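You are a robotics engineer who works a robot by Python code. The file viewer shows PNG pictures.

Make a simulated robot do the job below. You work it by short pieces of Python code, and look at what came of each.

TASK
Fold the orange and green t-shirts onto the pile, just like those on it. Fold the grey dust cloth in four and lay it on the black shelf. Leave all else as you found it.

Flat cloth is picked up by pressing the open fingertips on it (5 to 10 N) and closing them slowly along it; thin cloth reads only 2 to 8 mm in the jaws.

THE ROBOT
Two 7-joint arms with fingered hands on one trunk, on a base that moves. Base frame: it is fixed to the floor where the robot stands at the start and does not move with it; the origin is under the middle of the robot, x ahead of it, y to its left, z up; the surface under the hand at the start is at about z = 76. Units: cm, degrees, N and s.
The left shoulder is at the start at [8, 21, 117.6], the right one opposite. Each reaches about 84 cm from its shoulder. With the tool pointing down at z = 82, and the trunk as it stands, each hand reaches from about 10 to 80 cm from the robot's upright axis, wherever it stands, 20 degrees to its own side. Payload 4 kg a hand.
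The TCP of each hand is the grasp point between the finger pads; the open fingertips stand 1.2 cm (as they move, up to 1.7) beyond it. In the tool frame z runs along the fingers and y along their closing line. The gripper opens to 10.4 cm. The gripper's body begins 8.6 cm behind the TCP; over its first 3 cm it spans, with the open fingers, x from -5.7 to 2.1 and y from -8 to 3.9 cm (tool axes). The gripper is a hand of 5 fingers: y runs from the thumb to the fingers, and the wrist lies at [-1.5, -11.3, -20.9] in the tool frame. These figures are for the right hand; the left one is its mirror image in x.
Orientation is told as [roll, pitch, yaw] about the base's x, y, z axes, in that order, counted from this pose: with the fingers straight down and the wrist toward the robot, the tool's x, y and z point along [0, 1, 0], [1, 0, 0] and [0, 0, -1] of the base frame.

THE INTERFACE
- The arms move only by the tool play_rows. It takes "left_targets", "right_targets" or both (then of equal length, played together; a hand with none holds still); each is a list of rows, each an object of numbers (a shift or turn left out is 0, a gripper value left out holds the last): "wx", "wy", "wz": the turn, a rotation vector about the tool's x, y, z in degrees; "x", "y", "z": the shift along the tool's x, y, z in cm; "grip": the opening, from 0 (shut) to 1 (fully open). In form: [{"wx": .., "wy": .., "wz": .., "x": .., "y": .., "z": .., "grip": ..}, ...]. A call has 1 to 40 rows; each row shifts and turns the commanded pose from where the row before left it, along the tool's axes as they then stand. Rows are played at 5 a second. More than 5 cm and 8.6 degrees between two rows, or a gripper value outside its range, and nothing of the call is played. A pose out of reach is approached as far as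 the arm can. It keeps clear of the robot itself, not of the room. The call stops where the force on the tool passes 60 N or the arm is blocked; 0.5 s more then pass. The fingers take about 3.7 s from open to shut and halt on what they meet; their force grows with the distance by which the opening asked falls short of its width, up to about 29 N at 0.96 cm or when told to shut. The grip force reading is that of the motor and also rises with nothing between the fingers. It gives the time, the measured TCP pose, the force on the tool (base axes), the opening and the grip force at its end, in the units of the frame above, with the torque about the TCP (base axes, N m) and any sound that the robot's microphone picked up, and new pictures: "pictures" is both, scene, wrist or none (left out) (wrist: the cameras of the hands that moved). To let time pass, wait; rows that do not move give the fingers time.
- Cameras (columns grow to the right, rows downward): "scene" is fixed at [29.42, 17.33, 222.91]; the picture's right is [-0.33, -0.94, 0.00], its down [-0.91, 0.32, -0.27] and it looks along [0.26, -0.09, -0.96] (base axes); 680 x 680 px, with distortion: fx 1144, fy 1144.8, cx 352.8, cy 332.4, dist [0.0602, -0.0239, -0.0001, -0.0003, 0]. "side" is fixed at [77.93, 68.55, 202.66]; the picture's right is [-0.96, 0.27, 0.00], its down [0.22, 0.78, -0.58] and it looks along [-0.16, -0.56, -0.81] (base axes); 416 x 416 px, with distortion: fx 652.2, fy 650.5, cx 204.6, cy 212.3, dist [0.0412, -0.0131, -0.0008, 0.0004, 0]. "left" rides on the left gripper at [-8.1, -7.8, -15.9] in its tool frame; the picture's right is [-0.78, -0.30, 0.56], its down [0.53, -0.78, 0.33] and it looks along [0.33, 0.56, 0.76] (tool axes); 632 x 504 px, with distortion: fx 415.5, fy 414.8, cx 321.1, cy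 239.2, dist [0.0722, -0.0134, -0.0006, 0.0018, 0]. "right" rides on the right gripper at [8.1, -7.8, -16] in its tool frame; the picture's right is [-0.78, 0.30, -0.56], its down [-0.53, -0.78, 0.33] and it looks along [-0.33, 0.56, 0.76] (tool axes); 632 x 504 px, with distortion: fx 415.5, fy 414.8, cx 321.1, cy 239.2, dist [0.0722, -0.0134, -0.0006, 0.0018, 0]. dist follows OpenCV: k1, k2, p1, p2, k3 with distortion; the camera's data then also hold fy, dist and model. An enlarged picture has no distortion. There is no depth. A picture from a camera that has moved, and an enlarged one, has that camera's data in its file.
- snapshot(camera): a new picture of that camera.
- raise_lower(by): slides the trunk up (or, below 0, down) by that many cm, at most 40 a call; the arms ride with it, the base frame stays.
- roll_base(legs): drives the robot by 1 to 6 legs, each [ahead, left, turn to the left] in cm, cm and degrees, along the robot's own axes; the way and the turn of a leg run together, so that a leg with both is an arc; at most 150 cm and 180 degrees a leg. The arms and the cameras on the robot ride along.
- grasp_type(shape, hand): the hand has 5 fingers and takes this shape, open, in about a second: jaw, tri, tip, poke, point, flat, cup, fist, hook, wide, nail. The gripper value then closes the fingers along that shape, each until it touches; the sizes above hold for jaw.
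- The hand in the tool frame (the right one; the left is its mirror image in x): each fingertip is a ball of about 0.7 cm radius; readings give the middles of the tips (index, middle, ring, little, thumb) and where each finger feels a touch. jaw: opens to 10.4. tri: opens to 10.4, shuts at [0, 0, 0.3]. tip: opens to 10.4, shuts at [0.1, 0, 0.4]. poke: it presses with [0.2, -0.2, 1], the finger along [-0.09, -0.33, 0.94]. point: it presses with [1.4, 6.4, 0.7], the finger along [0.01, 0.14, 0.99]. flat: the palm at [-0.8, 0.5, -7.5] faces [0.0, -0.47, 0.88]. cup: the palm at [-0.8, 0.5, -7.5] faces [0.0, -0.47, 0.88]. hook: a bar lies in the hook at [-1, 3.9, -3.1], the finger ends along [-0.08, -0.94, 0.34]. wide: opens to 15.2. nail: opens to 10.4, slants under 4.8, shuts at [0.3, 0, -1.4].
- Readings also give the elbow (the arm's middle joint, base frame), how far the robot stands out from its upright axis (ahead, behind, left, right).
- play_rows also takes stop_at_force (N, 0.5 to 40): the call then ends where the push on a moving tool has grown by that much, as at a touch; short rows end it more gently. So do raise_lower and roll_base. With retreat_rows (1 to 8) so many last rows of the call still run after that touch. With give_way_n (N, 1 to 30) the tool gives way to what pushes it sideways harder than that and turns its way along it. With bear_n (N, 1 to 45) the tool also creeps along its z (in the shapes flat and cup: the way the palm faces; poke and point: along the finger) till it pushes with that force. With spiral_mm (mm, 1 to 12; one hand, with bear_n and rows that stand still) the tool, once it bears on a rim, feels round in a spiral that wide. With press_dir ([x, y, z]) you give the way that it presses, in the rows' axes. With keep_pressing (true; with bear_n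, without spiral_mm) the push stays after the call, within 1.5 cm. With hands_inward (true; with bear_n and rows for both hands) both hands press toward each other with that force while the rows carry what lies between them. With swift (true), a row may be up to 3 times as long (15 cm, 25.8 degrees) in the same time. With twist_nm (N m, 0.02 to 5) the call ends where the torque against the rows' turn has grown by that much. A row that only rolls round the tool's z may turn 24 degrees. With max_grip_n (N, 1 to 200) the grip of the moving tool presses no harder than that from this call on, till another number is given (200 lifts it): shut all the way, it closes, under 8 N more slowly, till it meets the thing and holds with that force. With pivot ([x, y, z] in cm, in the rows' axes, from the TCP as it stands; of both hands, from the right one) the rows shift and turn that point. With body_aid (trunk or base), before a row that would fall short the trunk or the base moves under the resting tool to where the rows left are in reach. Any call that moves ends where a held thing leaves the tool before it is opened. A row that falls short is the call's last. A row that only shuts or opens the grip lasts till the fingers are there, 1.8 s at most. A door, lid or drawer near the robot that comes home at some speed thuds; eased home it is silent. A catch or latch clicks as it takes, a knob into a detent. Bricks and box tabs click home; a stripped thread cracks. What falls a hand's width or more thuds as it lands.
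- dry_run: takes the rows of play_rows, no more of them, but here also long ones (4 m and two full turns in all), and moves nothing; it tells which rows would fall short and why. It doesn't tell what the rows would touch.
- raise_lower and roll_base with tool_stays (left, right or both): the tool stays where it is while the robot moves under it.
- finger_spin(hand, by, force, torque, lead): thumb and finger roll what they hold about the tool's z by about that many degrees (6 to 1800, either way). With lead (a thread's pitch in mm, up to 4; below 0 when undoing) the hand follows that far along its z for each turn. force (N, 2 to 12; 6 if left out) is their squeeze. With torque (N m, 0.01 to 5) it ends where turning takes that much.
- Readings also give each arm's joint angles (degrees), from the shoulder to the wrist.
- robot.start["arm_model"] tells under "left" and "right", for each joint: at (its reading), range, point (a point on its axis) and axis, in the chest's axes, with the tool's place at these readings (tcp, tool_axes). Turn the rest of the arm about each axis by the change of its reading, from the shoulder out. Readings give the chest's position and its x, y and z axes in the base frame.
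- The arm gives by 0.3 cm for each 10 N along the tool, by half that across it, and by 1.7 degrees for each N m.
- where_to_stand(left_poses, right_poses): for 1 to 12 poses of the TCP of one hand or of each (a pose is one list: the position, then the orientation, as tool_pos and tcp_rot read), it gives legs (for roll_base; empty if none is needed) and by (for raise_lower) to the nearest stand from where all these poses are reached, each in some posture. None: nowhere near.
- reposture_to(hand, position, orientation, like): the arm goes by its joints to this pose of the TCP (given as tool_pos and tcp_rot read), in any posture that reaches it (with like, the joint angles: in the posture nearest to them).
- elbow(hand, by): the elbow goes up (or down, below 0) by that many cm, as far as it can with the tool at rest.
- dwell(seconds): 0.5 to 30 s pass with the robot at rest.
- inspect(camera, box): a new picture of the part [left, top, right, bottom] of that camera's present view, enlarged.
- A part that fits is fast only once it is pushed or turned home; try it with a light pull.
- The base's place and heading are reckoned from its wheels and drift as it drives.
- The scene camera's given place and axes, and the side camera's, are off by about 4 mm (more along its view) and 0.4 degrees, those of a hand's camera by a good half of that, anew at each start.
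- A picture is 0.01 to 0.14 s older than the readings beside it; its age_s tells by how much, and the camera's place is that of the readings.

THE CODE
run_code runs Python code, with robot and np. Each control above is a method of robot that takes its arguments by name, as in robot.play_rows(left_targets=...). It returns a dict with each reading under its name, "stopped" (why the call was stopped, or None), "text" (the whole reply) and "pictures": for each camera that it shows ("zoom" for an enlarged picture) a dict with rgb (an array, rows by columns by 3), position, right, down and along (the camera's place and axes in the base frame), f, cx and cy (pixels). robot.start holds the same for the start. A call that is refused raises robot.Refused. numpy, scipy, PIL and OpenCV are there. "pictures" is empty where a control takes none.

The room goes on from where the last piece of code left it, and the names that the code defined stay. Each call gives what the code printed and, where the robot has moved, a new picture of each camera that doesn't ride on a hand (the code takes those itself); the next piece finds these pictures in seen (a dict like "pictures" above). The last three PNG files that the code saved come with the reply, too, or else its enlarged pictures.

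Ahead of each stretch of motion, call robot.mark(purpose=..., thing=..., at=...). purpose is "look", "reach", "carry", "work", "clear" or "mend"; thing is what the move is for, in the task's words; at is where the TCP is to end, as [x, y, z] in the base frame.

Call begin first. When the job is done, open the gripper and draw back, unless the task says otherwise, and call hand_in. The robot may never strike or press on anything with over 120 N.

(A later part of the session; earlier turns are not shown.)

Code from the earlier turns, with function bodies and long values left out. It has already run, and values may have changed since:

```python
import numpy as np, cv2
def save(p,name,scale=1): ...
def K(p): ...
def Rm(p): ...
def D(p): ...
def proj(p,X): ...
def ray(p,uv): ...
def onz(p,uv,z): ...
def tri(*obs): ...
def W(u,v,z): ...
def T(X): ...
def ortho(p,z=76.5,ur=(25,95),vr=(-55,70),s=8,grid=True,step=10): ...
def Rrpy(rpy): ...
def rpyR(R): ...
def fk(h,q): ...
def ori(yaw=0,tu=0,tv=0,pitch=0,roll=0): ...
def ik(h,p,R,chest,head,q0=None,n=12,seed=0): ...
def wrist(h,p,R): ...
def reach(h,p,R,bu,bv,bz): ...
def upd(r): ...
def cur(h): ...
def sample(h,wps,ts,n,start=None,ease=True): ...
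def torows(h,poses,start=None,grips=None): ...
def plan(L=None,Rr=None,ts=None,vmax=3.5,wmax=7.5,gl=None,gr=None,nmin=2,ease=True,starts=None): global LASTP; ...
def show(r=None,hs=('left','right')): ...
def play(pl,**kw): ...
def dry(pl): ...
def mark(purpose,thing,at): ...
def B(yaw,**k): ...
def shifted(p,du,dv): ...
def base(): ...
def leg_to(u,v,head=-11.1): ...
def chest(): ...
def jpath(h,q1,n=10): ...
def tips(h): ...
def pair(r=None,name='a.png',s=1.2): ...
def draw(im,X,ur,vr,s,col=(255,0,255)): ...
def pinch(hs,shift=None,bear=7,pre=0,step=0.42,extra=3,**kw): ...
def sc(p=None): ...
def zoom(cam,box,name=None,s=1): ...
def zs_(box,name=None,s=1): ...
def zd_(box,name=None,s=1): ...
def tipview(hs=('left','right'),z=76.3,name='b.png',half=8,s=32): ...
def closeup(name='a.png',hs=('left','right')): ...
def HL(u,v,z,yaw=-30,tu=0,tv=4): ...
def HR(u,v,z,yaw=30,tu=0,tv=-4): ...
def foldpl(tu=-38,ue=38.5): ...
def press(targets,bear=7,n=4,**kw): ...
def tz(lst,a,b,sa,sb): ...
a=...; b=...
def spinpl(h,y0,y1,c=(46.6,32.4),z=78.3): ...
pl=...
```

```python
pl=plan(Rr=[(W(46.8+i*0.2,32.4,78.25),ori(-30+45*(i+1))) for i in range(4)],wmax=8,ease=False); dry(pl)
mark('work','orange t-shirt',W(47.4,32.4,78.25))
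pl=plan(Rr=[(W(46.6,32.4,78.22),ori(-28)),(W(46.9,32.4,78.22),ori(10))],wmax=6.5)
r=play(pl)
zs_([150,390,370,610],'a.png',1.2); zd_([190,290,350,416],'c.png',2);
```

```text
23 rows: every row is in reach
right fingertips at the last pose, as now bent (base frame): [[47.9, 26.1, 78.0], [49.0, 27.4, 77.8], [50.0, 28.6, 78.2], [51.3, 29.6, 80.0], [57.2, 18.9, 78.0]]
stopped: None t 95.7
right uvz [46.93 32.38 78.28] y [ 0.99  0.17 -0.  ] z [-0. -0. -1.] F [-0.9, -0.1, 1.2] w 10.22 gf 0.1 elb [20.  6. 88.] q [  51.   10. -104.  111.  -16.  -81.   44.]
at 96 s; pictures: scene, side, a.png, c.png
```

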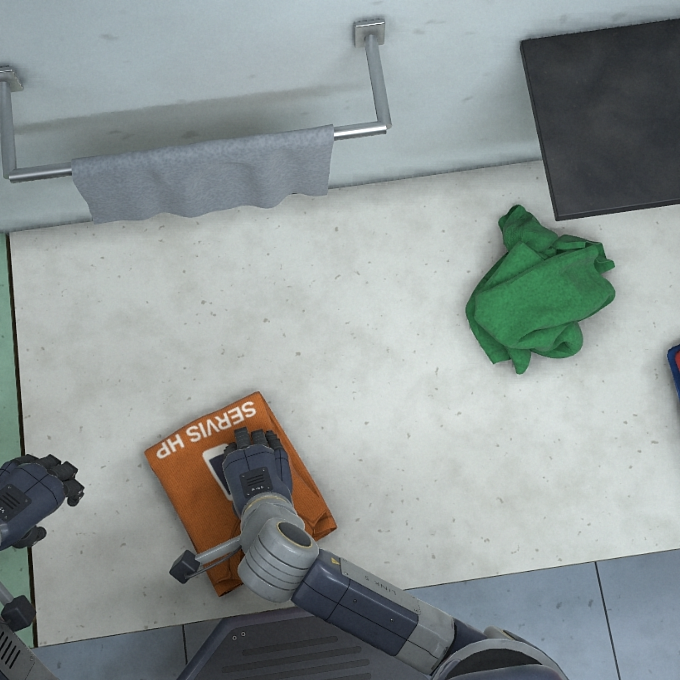

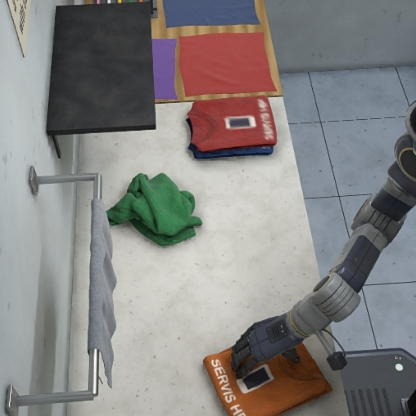

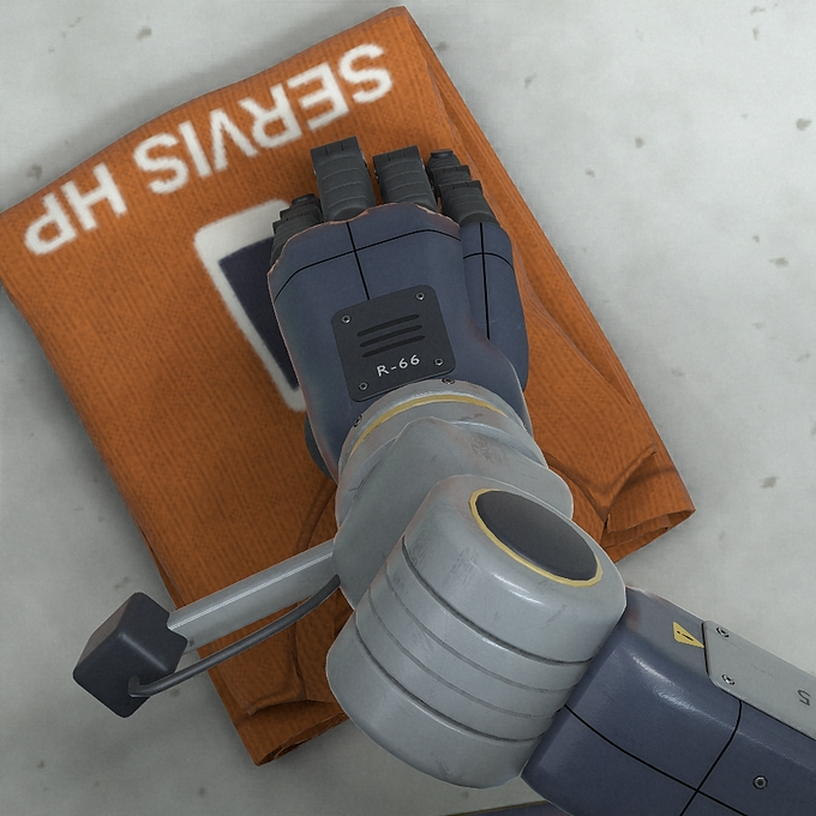

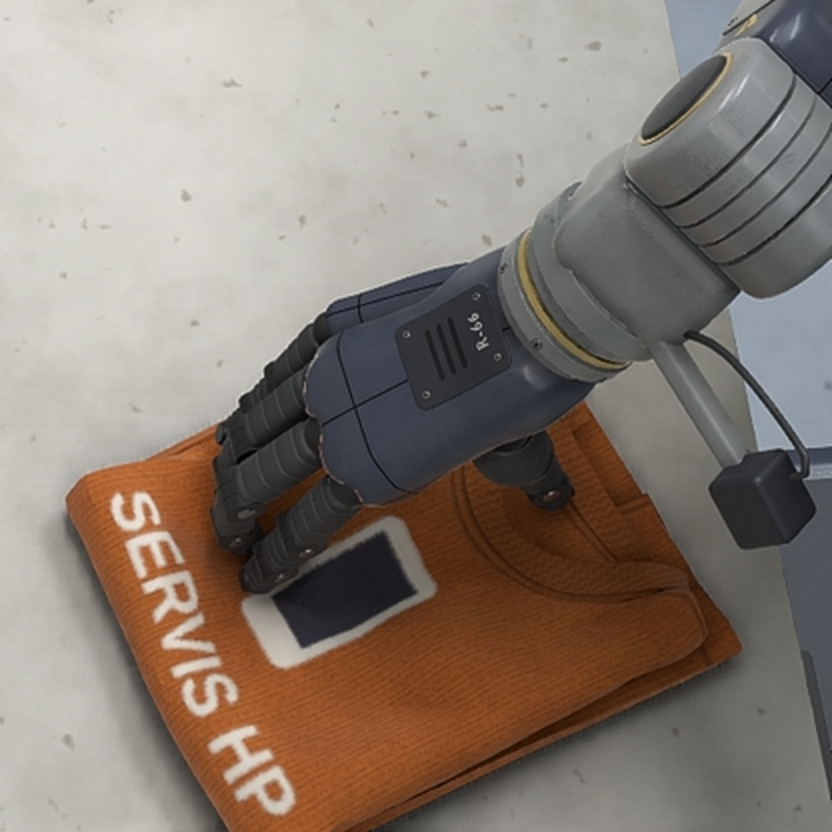

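```python
pl=plan(Rr=[(W(46.9,32.4,77.9),ori(11,pitch=-3)),(W(47.2,32.2,77.9),ori(50,pitch=-3)),(W(47.5,32,77.9),ori(90,pitch=-3))],wmax=7)
dry(pl)
r=play(pl)
save(ortho(sc(),78,(30,64),(16,50),24,step=2),'b.png'); zd_([190,290,350,416],'c.png',2);
```

```text
15 rows: every row is in reach
right fingertips at the last pose, as now bent (base frame): [[53.3, 28.2, 77.8], [54.9, 27.9, 77.7], [56.5, 27.6, 78.1], [58.0, 26.9, 79.9], [51.6, 16.4, 77.3]]
stopped: None t 99.0
right uvz [47.47 31.97 77.86] y [-0.    1.    0.06] z [ 0.    0.06 -1.  ] F [0.4, 1.2, 3.1] w 10.21 gf 0.0 elb [ 38.  -8. 104.] q [  41.   62. -109.   97.   84.  -42.  -39.]
at 99 s; pictures: scene, side, b.png, c.png
```

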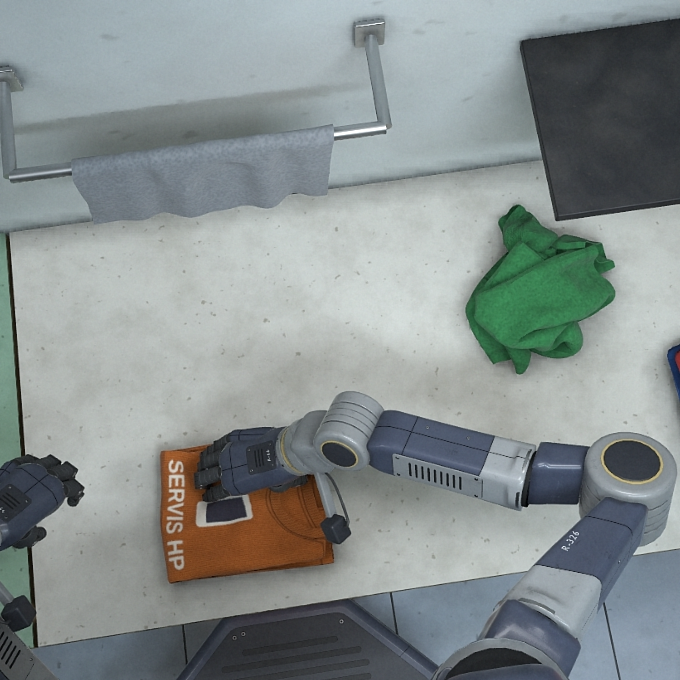

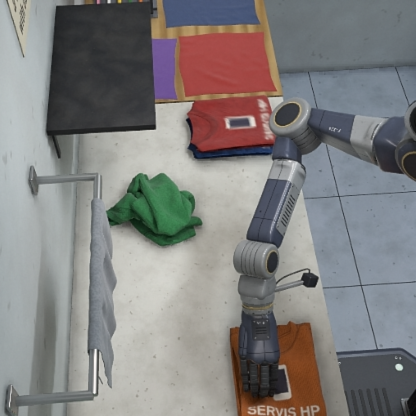

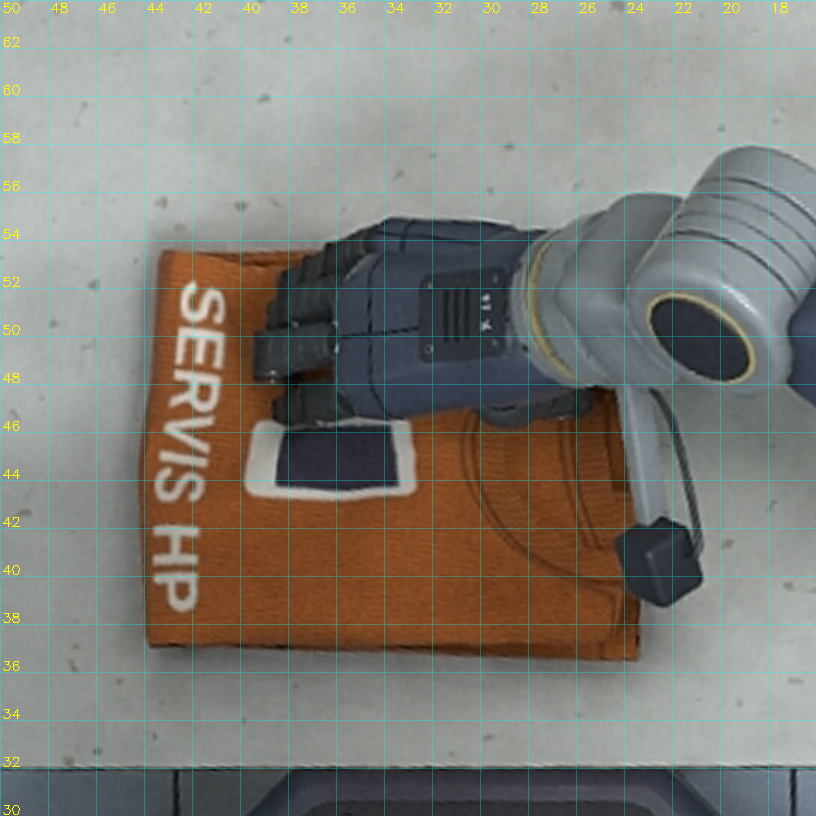

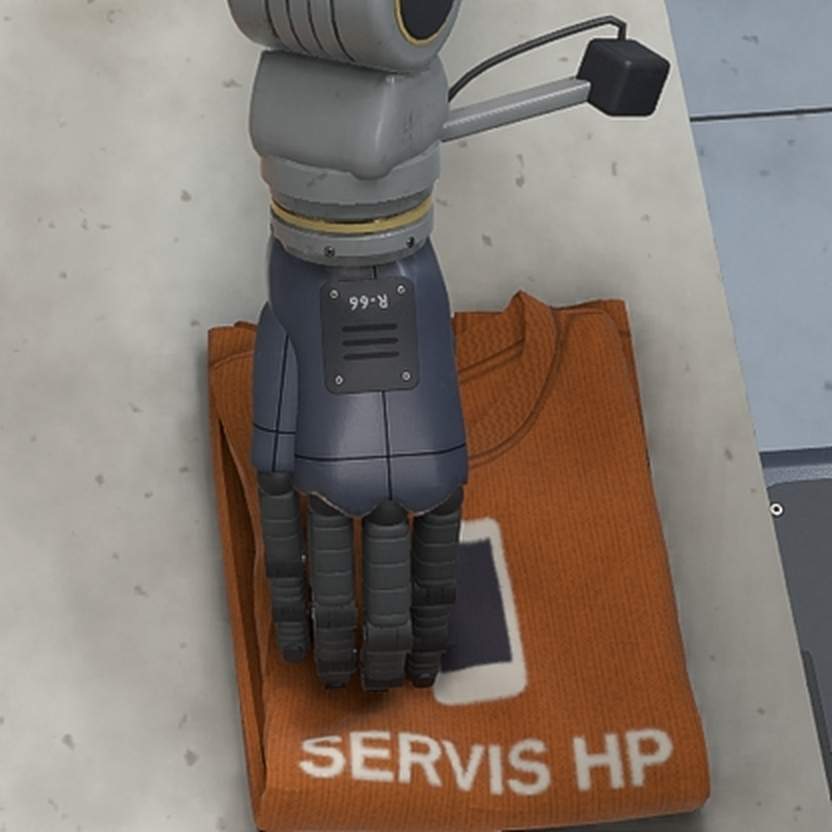

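```python
show()
pl=plan(Rr=[(W(47.5,32,77.78),ori(92,pitch=-3.5)),(W(48,33,77.78),ori(140,pitch=-3.5)),(W(48.3,34,77.78),ori(195,pitch=-3.5))],wmax=7)
dry(pl);
```

```text
left uvz [46.05 55.   86.8 ] y [ 0.71 -0.71 -0.01] z [-0.01 -0.   -1.  ] F [-0.2, -0.4, -0.4] w 3.65 gf 0.0 elb [20. 54. 88.] q [  22.    6.    5.  122.   37. -112.  -53.]
right uvz [47.47 31.97 77.86] y [-0.    1.    0.06] z [ 0.    0.06 -1.  ] F [0.4, 1.2, 3.1] w 10.21 gf 0.0 elb [ 38.  -8. 104.] q [  41.   62. -109.   97.   84.  -42.  -39.]
19 rows: every row is in reach
right fingertips at the last pose, as now bent (base frame): [[48.1, 23.1, 77.8], [47.9, 24.8, 77.7], [47.9, 26.4, 78.1], [48.2, 28.0, 79.9], [59.9, 24.6, 77.1]]
at 100 s; pictures: scene, side
```

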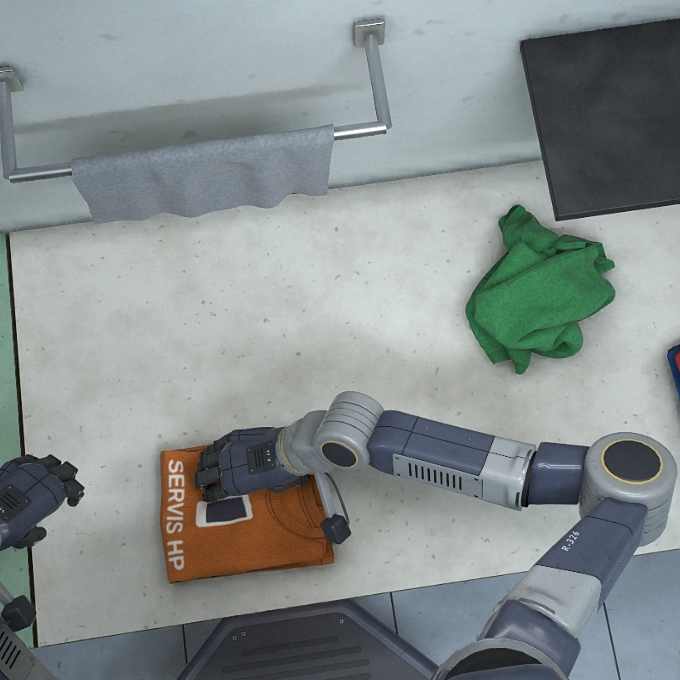

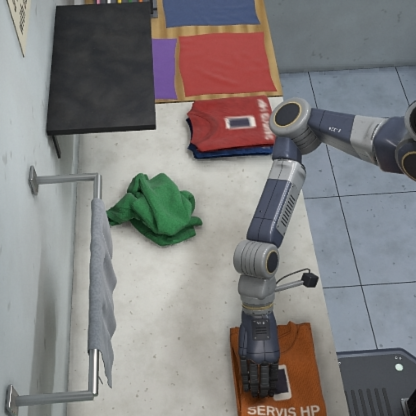

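```python
mark('work','orange t-shirt',W(48.3,34,77.8))
pl=plan(Rr=[(W(47.5,32,77.78),ori(92,pitch=-3.5)),(W(48,33,77.78),ori(140,pitch=-3.5)),(W(48.3,34,77.78),ori(185,pitch=-3.5))],wmax=7)
r=play(pl)
save(ortho(sc(),78,(30,64),(16,50),24,step=2),'b.png'); zd_([190,290,350,416],'c.png',2); zoom('right',[0,0,632,504],'a.png',1.3);
```

```text
stopped: None t 103.6
right uvz [48.29 34.04 77.84] y [-0.99 -0.09  0.07] z [-0.07 -0.01 -1.  ] F [-1.5, 0.2, 1.9] w 9.38 gf 0.1 elb [ 47.  12. 107.] q [  -4.   69.  -97.   49.  110.  -98. -131.]
at 104 s; pictures: scene, side, b.png, c.png, a.png
```

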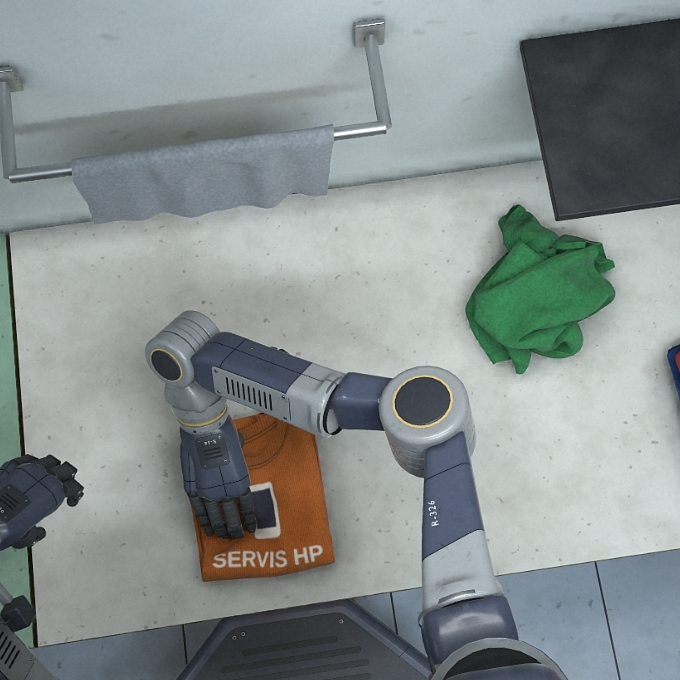

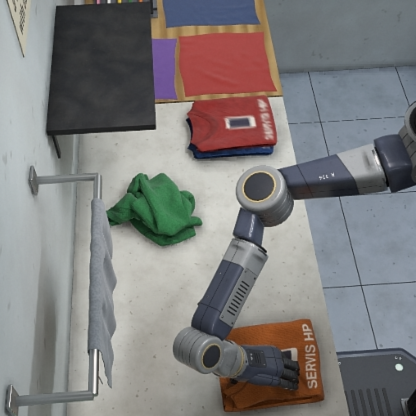

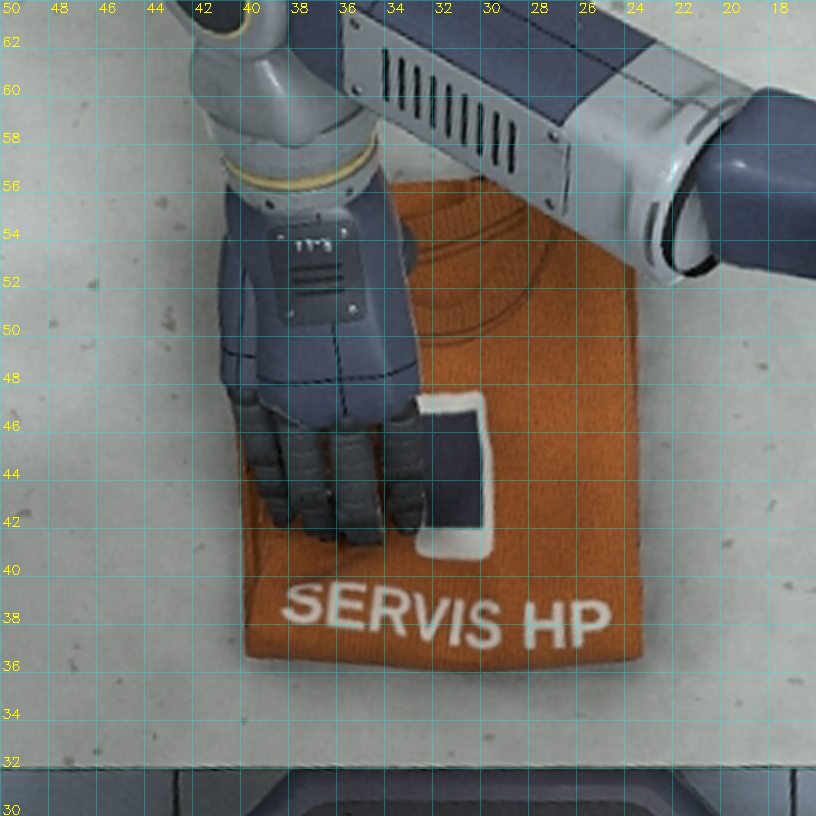

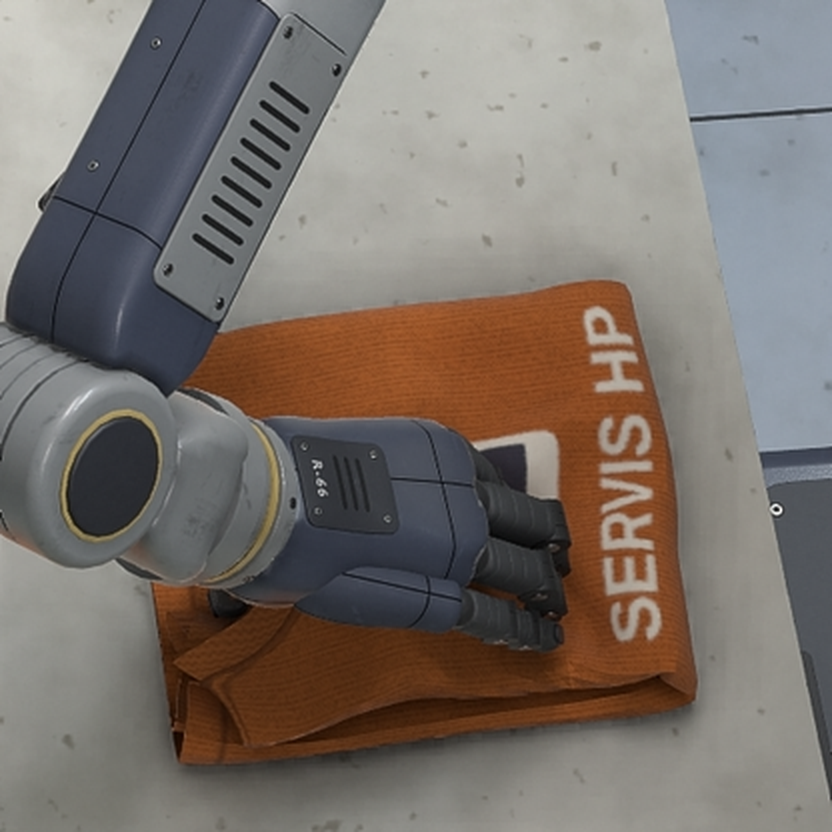

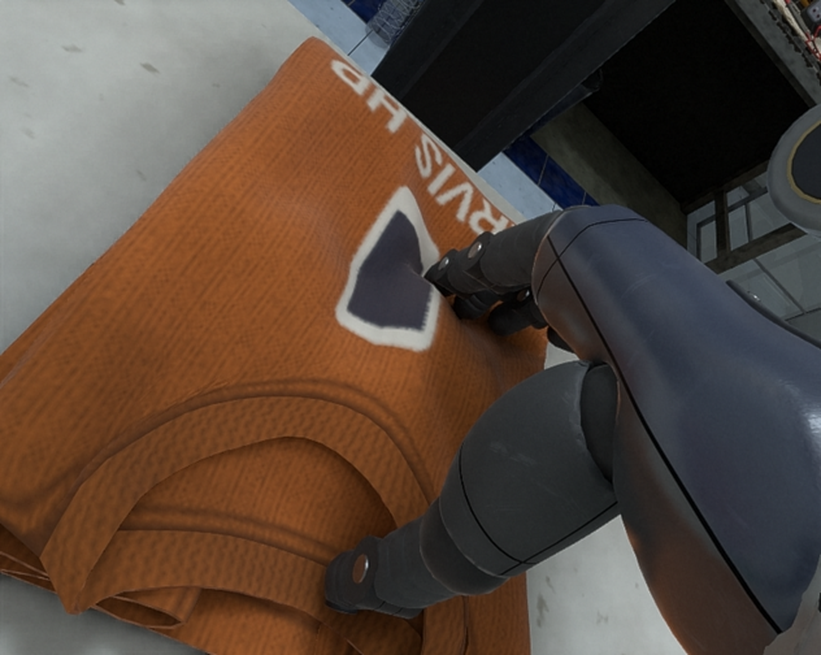

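```python
pl=plan(Rr=[(W(48.3,34,82.5),ori(178,pitch=-2)),(W(49.5,29,85),ori(110)),HR(51,25.8,84,40),HR(51.3,25.9,82)],
        L=[(W(46,55,86.8),ori(-45)),(W(48,51,86.5),ori(-40)),HL(50.8,40.5,84,-32),HL(51.2,38.4,82)],vmax=3,wmax=8,gl=0.38,gr={0.3:0.38})
r=dry(pl)
mark('reach','orange t-shirt',W(51.3,25.9,82))
r=play(pl); tipview(z=78); pair()
```

```text
26 rows: every row is in reach
left fingertips at the last pose, as now bent (base frame): [[59.0, 25.7, 81.9], [60.1, 26.9, 81.7], [61.3, 28.2, 82.0], [62.4, 29.2, 83.2], [55.5, 29.5, 81.7]]
right fingertips at the last pose, as now bent (base frame): [[60.6, 18.0, 81.9], [61.2, 16.5, 81.7], [61.8, 14.9, 82.0], [62.0, 13.2, 83.7], [50.0, 13.8, 81.5]]
stopped: None t 112.5
left uvz [51.06 38.36 82.15] y [ 0.86 -0.5   0.03] z [-0.   -0.07 -1.  ] F [-0.4, -0.2, 0.0] w 3.85 gf 0.1 elb [17. 54. 88.] q [ -1.   1. -15. 115.  12. -79. -12.]
right uvz [51.26 25.9  81.86] y [0.86 0.5  0.05] z [ 0.01  0.07 -1.  ] F [-0.8, 0.0, -0.5] w 3.96 gf 0.2 elb [ 30. -10. 100.] q [  57.   53. -109.  115.   27.  -58.   41.]
at 113 s; pictures: scene, side, b.png, a.png
```

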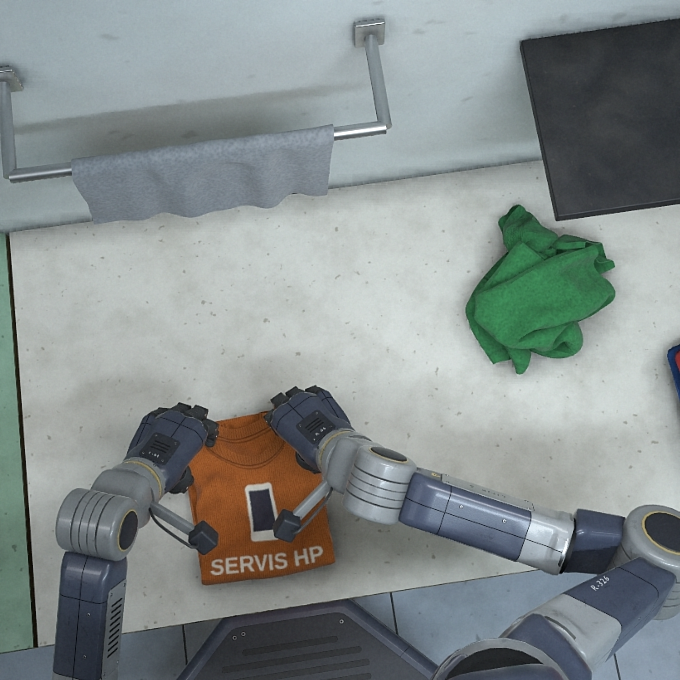

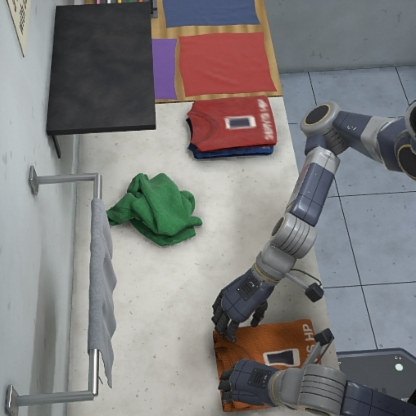

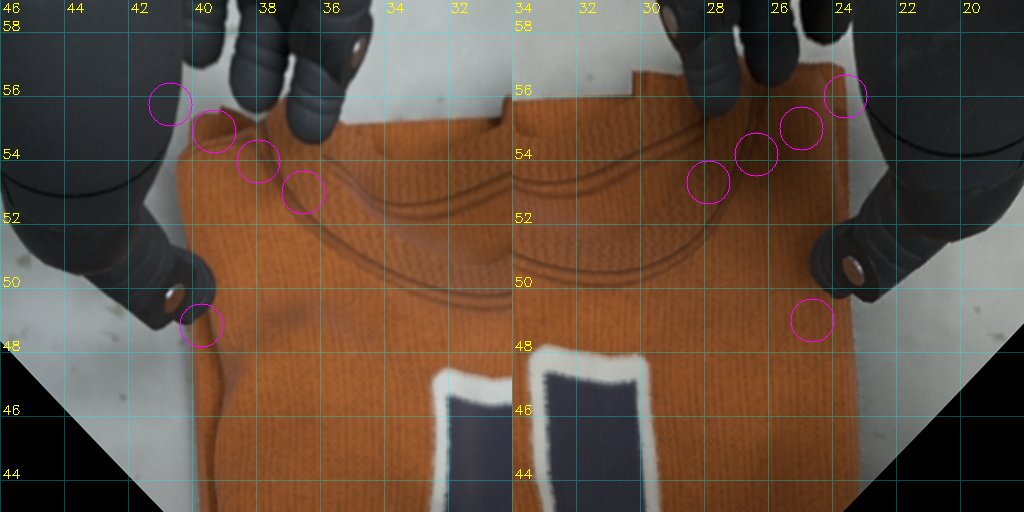

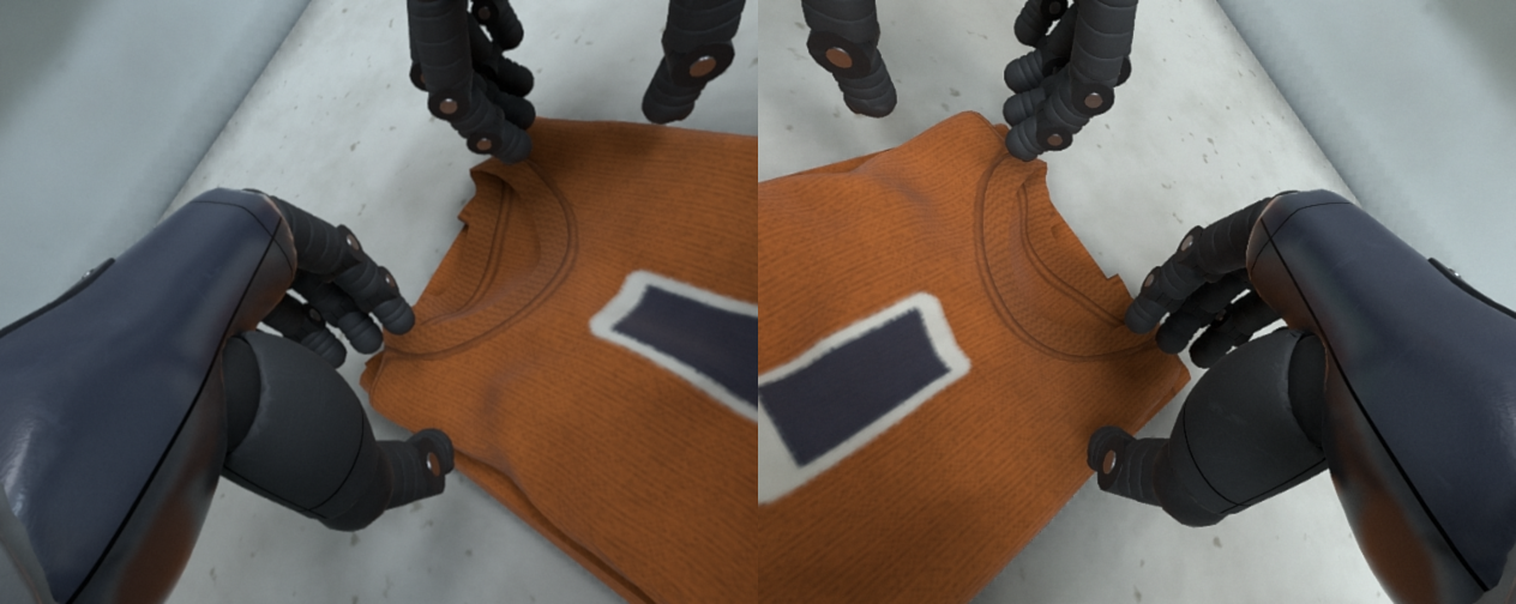

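```python
pl=plan(L=[HL(51.5,37.4,79.6)],Rr=[HR(52.2,25.9,79.6)],vmax=1.5); dry(pl)
mark('work','orange t-shirt',W(52.2,25.9,77.8))
r=play(pl)
press({'left':W(51.5,37.4,78.8),'right':W(52.2,25.9,78.8)},bear=8,max_grip_n=15)
r=pinch(['left','right'],{'left':-0.5,'right':-0.5},bear=8,max_grip_n=15); a,b=pair(); zd_([190,290,350,416],'c.png',2);
```

```text
2 rows: every row is in reach
left fingertips at the last pose, as now bent (base frame): [[59.3, 24.6, 79.3], [60.5, 25.8, 79.2], [61.7, 27.0, 79.5], [62.8, 28.2, 80.6], [55.7, 28.5, 79.2]]
right fingertips at the last pose, as now bent (base frame): [[58.6, 16.8, 79.4], [59.1, 15.2, 79.3], [59.6, 13.7, 79.5], [60.3, 12.2, 80.7], [53.7, 14.5, 79.3]]
stopped: None t 113.7
left uvz [51.53 37.38 79.58] y [ 0.87 -0.5   0.04] z [ 0.   -0.07 -1.  ] F [-0.5, 0.7, -1.9] w 3.85 gf 0.0 elb [16. 54. 88.] q [ -2.  -0. -16. 111.  11. -73. -11.]
right uvz [52.15 25.88 79.64] y [0.87 0.5  0.03] z [-0.01  0.07 -1.  ] F [-0.5, -0.5, 0.3] w 3.96 gf 0.2 elb [ 31. -10. 100.] q [  56.   52. -110.  111.   27.  -55.   41.]
stopped: None t 115.4
left uvz [51.57 37.3  77.85] y [ 0.87 -0.5   0.04] z [ 0.   -0.07 -1.  ] F [-0.3, 0.5, 9.7] w 3.94 gf 0.1 elb [15. 54. 88.] q [ -2.  -2. -16. 109.  11. -69. -12.]
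right uvz [52.18 25.96 77.99] y [0.87 0.5  0.03] z [-0.    0.07 -1.  ] F [-1.0, 1.6, 5.3] w 3.82 gf 0.2 elb [30. -9. 99.] q [  56.   51. -111.  108.   25.  -53.   41.]
stopped: None t 119.9
left uvz [51.24 37.48 77.54] y [ 0.87 -0.5   0.05] z [ 0.01 -0.08 -1.  ] F [2.5, -2.5, 8.4] w 1.4 gf 14.8 elb [15. 54. 88.] q [ -2.  -3. -15. 109.  12. -68. -14.]
right uvz [51.88 25.88 77.74] y [0.87 0.5  0.04] z [ 0.01  0.07 -1.  ] F [2.1, 2.3, 8.6] w 1.15 gf 14.5 elb [ 30. -10.  99.] q [  58.   50. -113.  109.   23.  -52.   41.]
left [[-0.59, 1.39, 0.44], [1.09, 1.39, 0.28], [2.74, 1.15, 0.07], [4.24, 1.12, -1.17], [-0.19, -0.38, 0.02]] {}
right [[0.58, 1.15, 0.42], [-1.15, 1.4, 0.4], [-2.74, 1.04, 0.06], [-4.32, 1.08, -1.2], [0.22, -0.37, -0.01]] {}
at 120 s; pictures: scene, side, a.png, c.png
```

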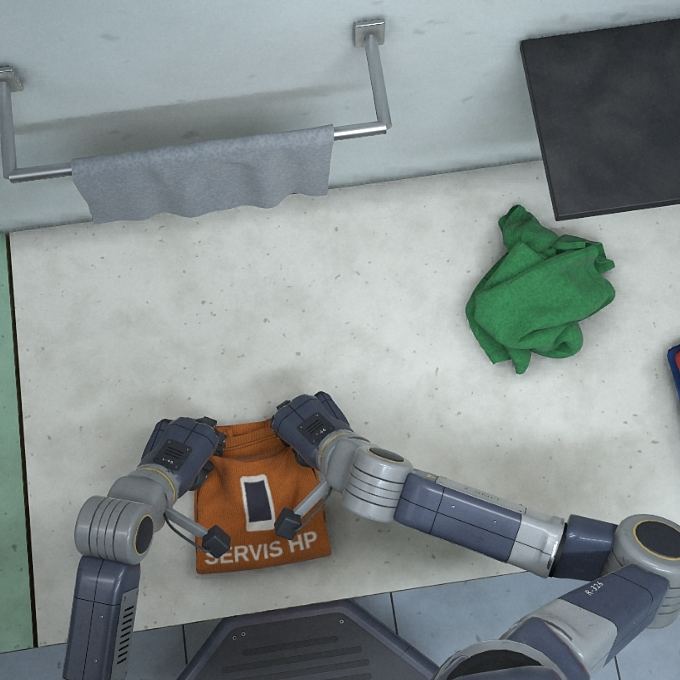

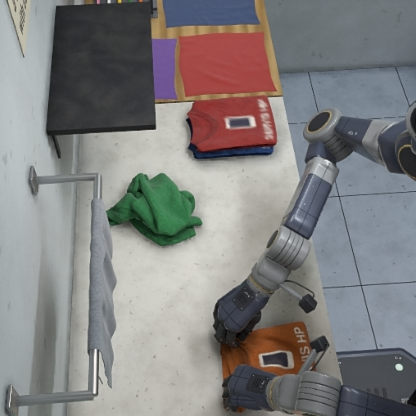

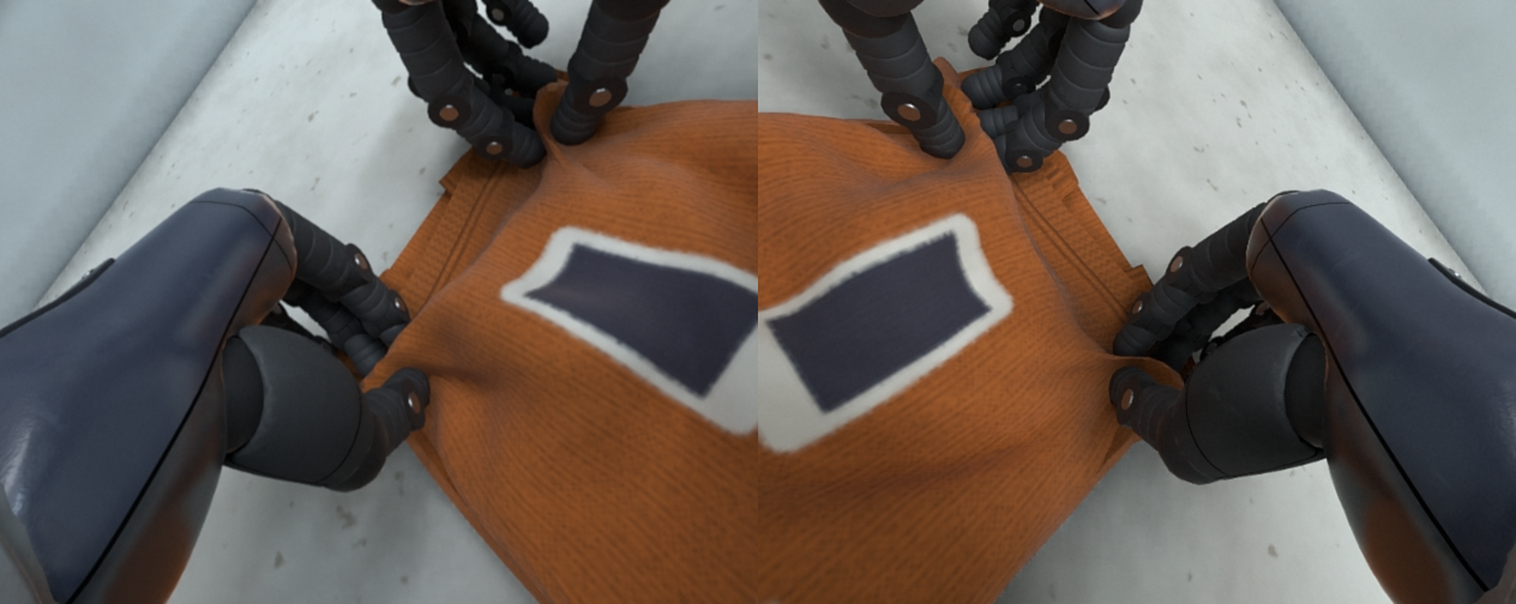

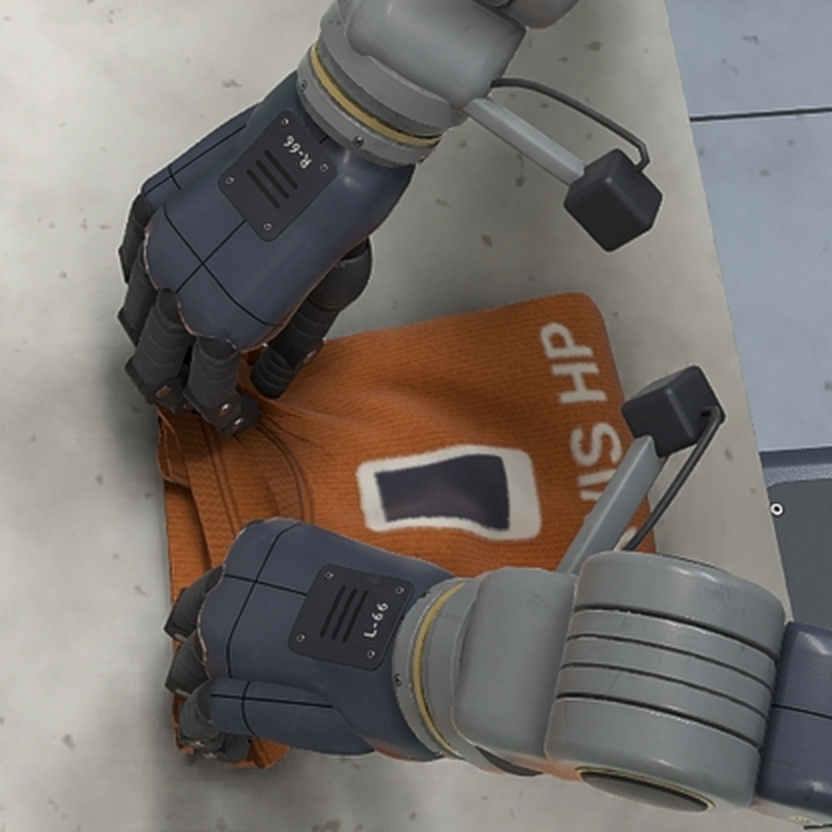

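```python
mark('carry','orange t-shirt',W(51,25.7,82))
pl=plan(L=[HL(50.6,37.7,82)],Rr=[HR(51.2,25.7,82)],vmax=1.5)
r=play(pl); a,b=pair(); zd_([190,290,350,416],'c.png',2); zs_([150,370,370,590],'b.png',1.2);
```

```text
stopped: None t 121.3
left uvz [50.39 37.7  81.5 ] y [ 0.87 -0.5   0.02] z [-0.01 -0.07 -1.  ] F [-0.3, -0.7, -2.6] w 0.79 gf 14.9 elb [16. 54. 88.] q [ -2.  -0. -15. 115.  11. -78. -10.]
right uvz [51.1  25.62 81.64] y [0.87 0.5  0.02] z [-0.02  0.06 -1.  ] F [-0.8, 1.0, -1.0] w 0.95 gf 15.0 elb [ 30. -10. 100.] q [  57.   54. -108.  115.   29.  -59.   41.]
at 122 s; pictures: scene, side, a.png, c.png, b.png
```

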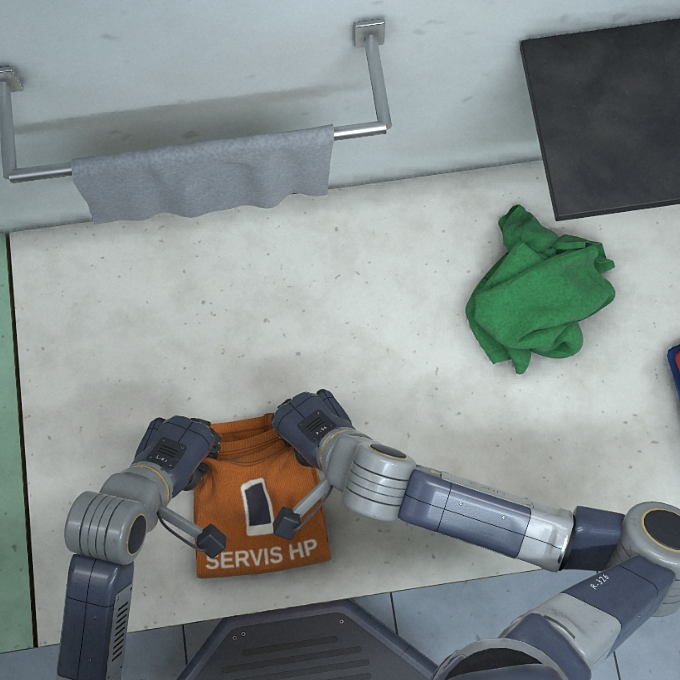

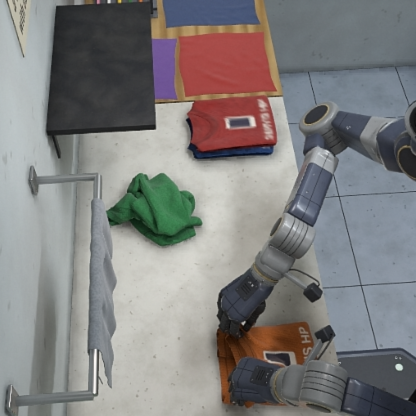

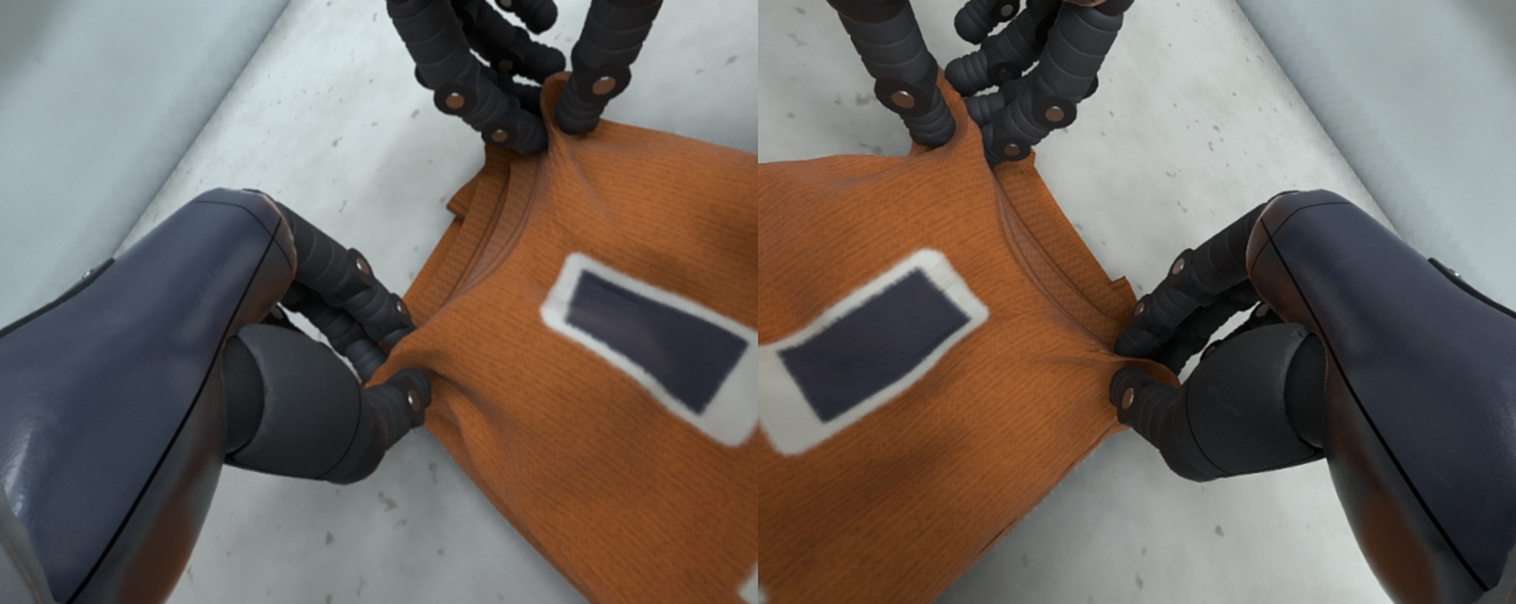

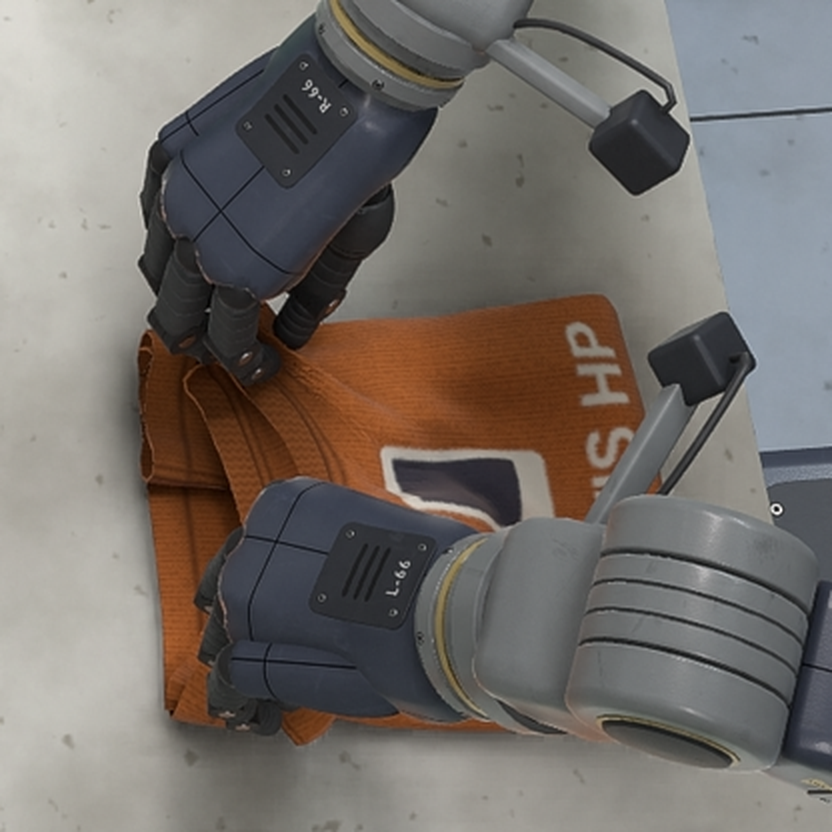

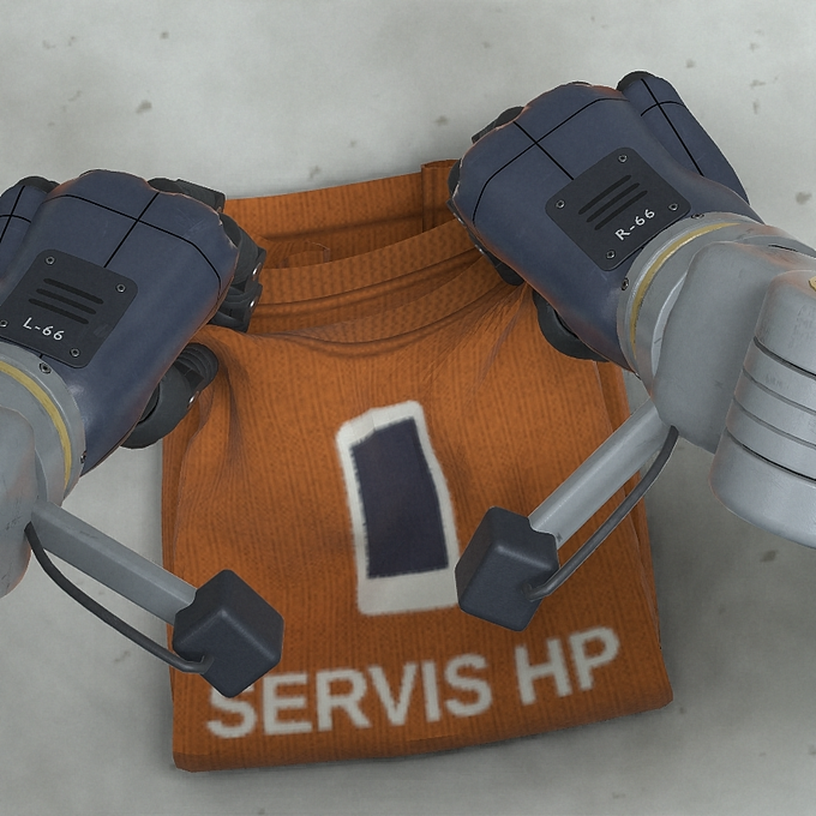

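```python
mark('mend','orange t-shirt',W(53.2,25.4,79.0))
pl=plan(L=[HL(52.0,37.9,80.2),HL(52.7,38.0,78.9)],Rr=[HR(52.6,25.5,80.2),HR(53.2,25.4,78.9)],vmax=1.5)
for k in pl: pl[k]+=[dict(grip=0.16,y=0.25),dict(grip=0.24,y=0.25),dict(grip=0.32,y=0.25),dict(grip=0.4,y=0.25),{}]
r=play(pl)
pl=plan(L=[HL(53.8,37.7,81.5),HL(47,39,85,tu=-10)],Rr=[HR(54.3,25.8,81.5),HR(47,24.5,85,tu=-10)],vmax=2.5)
r=play(pl); a,b=pair(); zd_([190,290,350,416],'c.png',2); zs_([150,370,370,590],'b.png',1.2);
```

```text
stopped: None t 123.6
left uvz [53.62 37.58 78.88] y [ 0.87 -0.5   0.03] z [-0.   -0.07 -1.  ] F [0.4, 0.6, -1.5] w 3.91 gf 0.0 elb [18. 54. 88.] q [ -2.   3. -15. 107.  13. -72. -12.]
right uvz [54.06 25.87 78.88] y [0.87 0.5  0.04] z [-0.    0.07 -1.  ] F [-1.1, -1.1, -0.3] w 3.94 gf 0.0 elb [ 31.  -9. 100.] q [  54.   52. -108.  107.   29.  -52.   39.]
stopped: None t 126.0
left uvz [46.99 38.87 84.93] y [ 0.85 -0.49  0.18] z [ 0.18 -0.06 -0.98] F [0.6, 0.4, -1.8] w 3.92 gf 0.1 elb [ 9. 54. 89.] q [ -3. -15. -15. 129.   5. -68. -14.]
right uvz [46.99 24.5  84.96] y [0.85 0.49 0.18] z [ 0.18  0.06 -0.98] F [-0.1, -1.0, -0.3] w 3.96 gf 0.1 elb [ 25. -12. 100.] q [  71.   51. -123.  130.    7.  -60.   47.]
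at 126 s; pictures: scene, side, a.png, c.png, b.png
```

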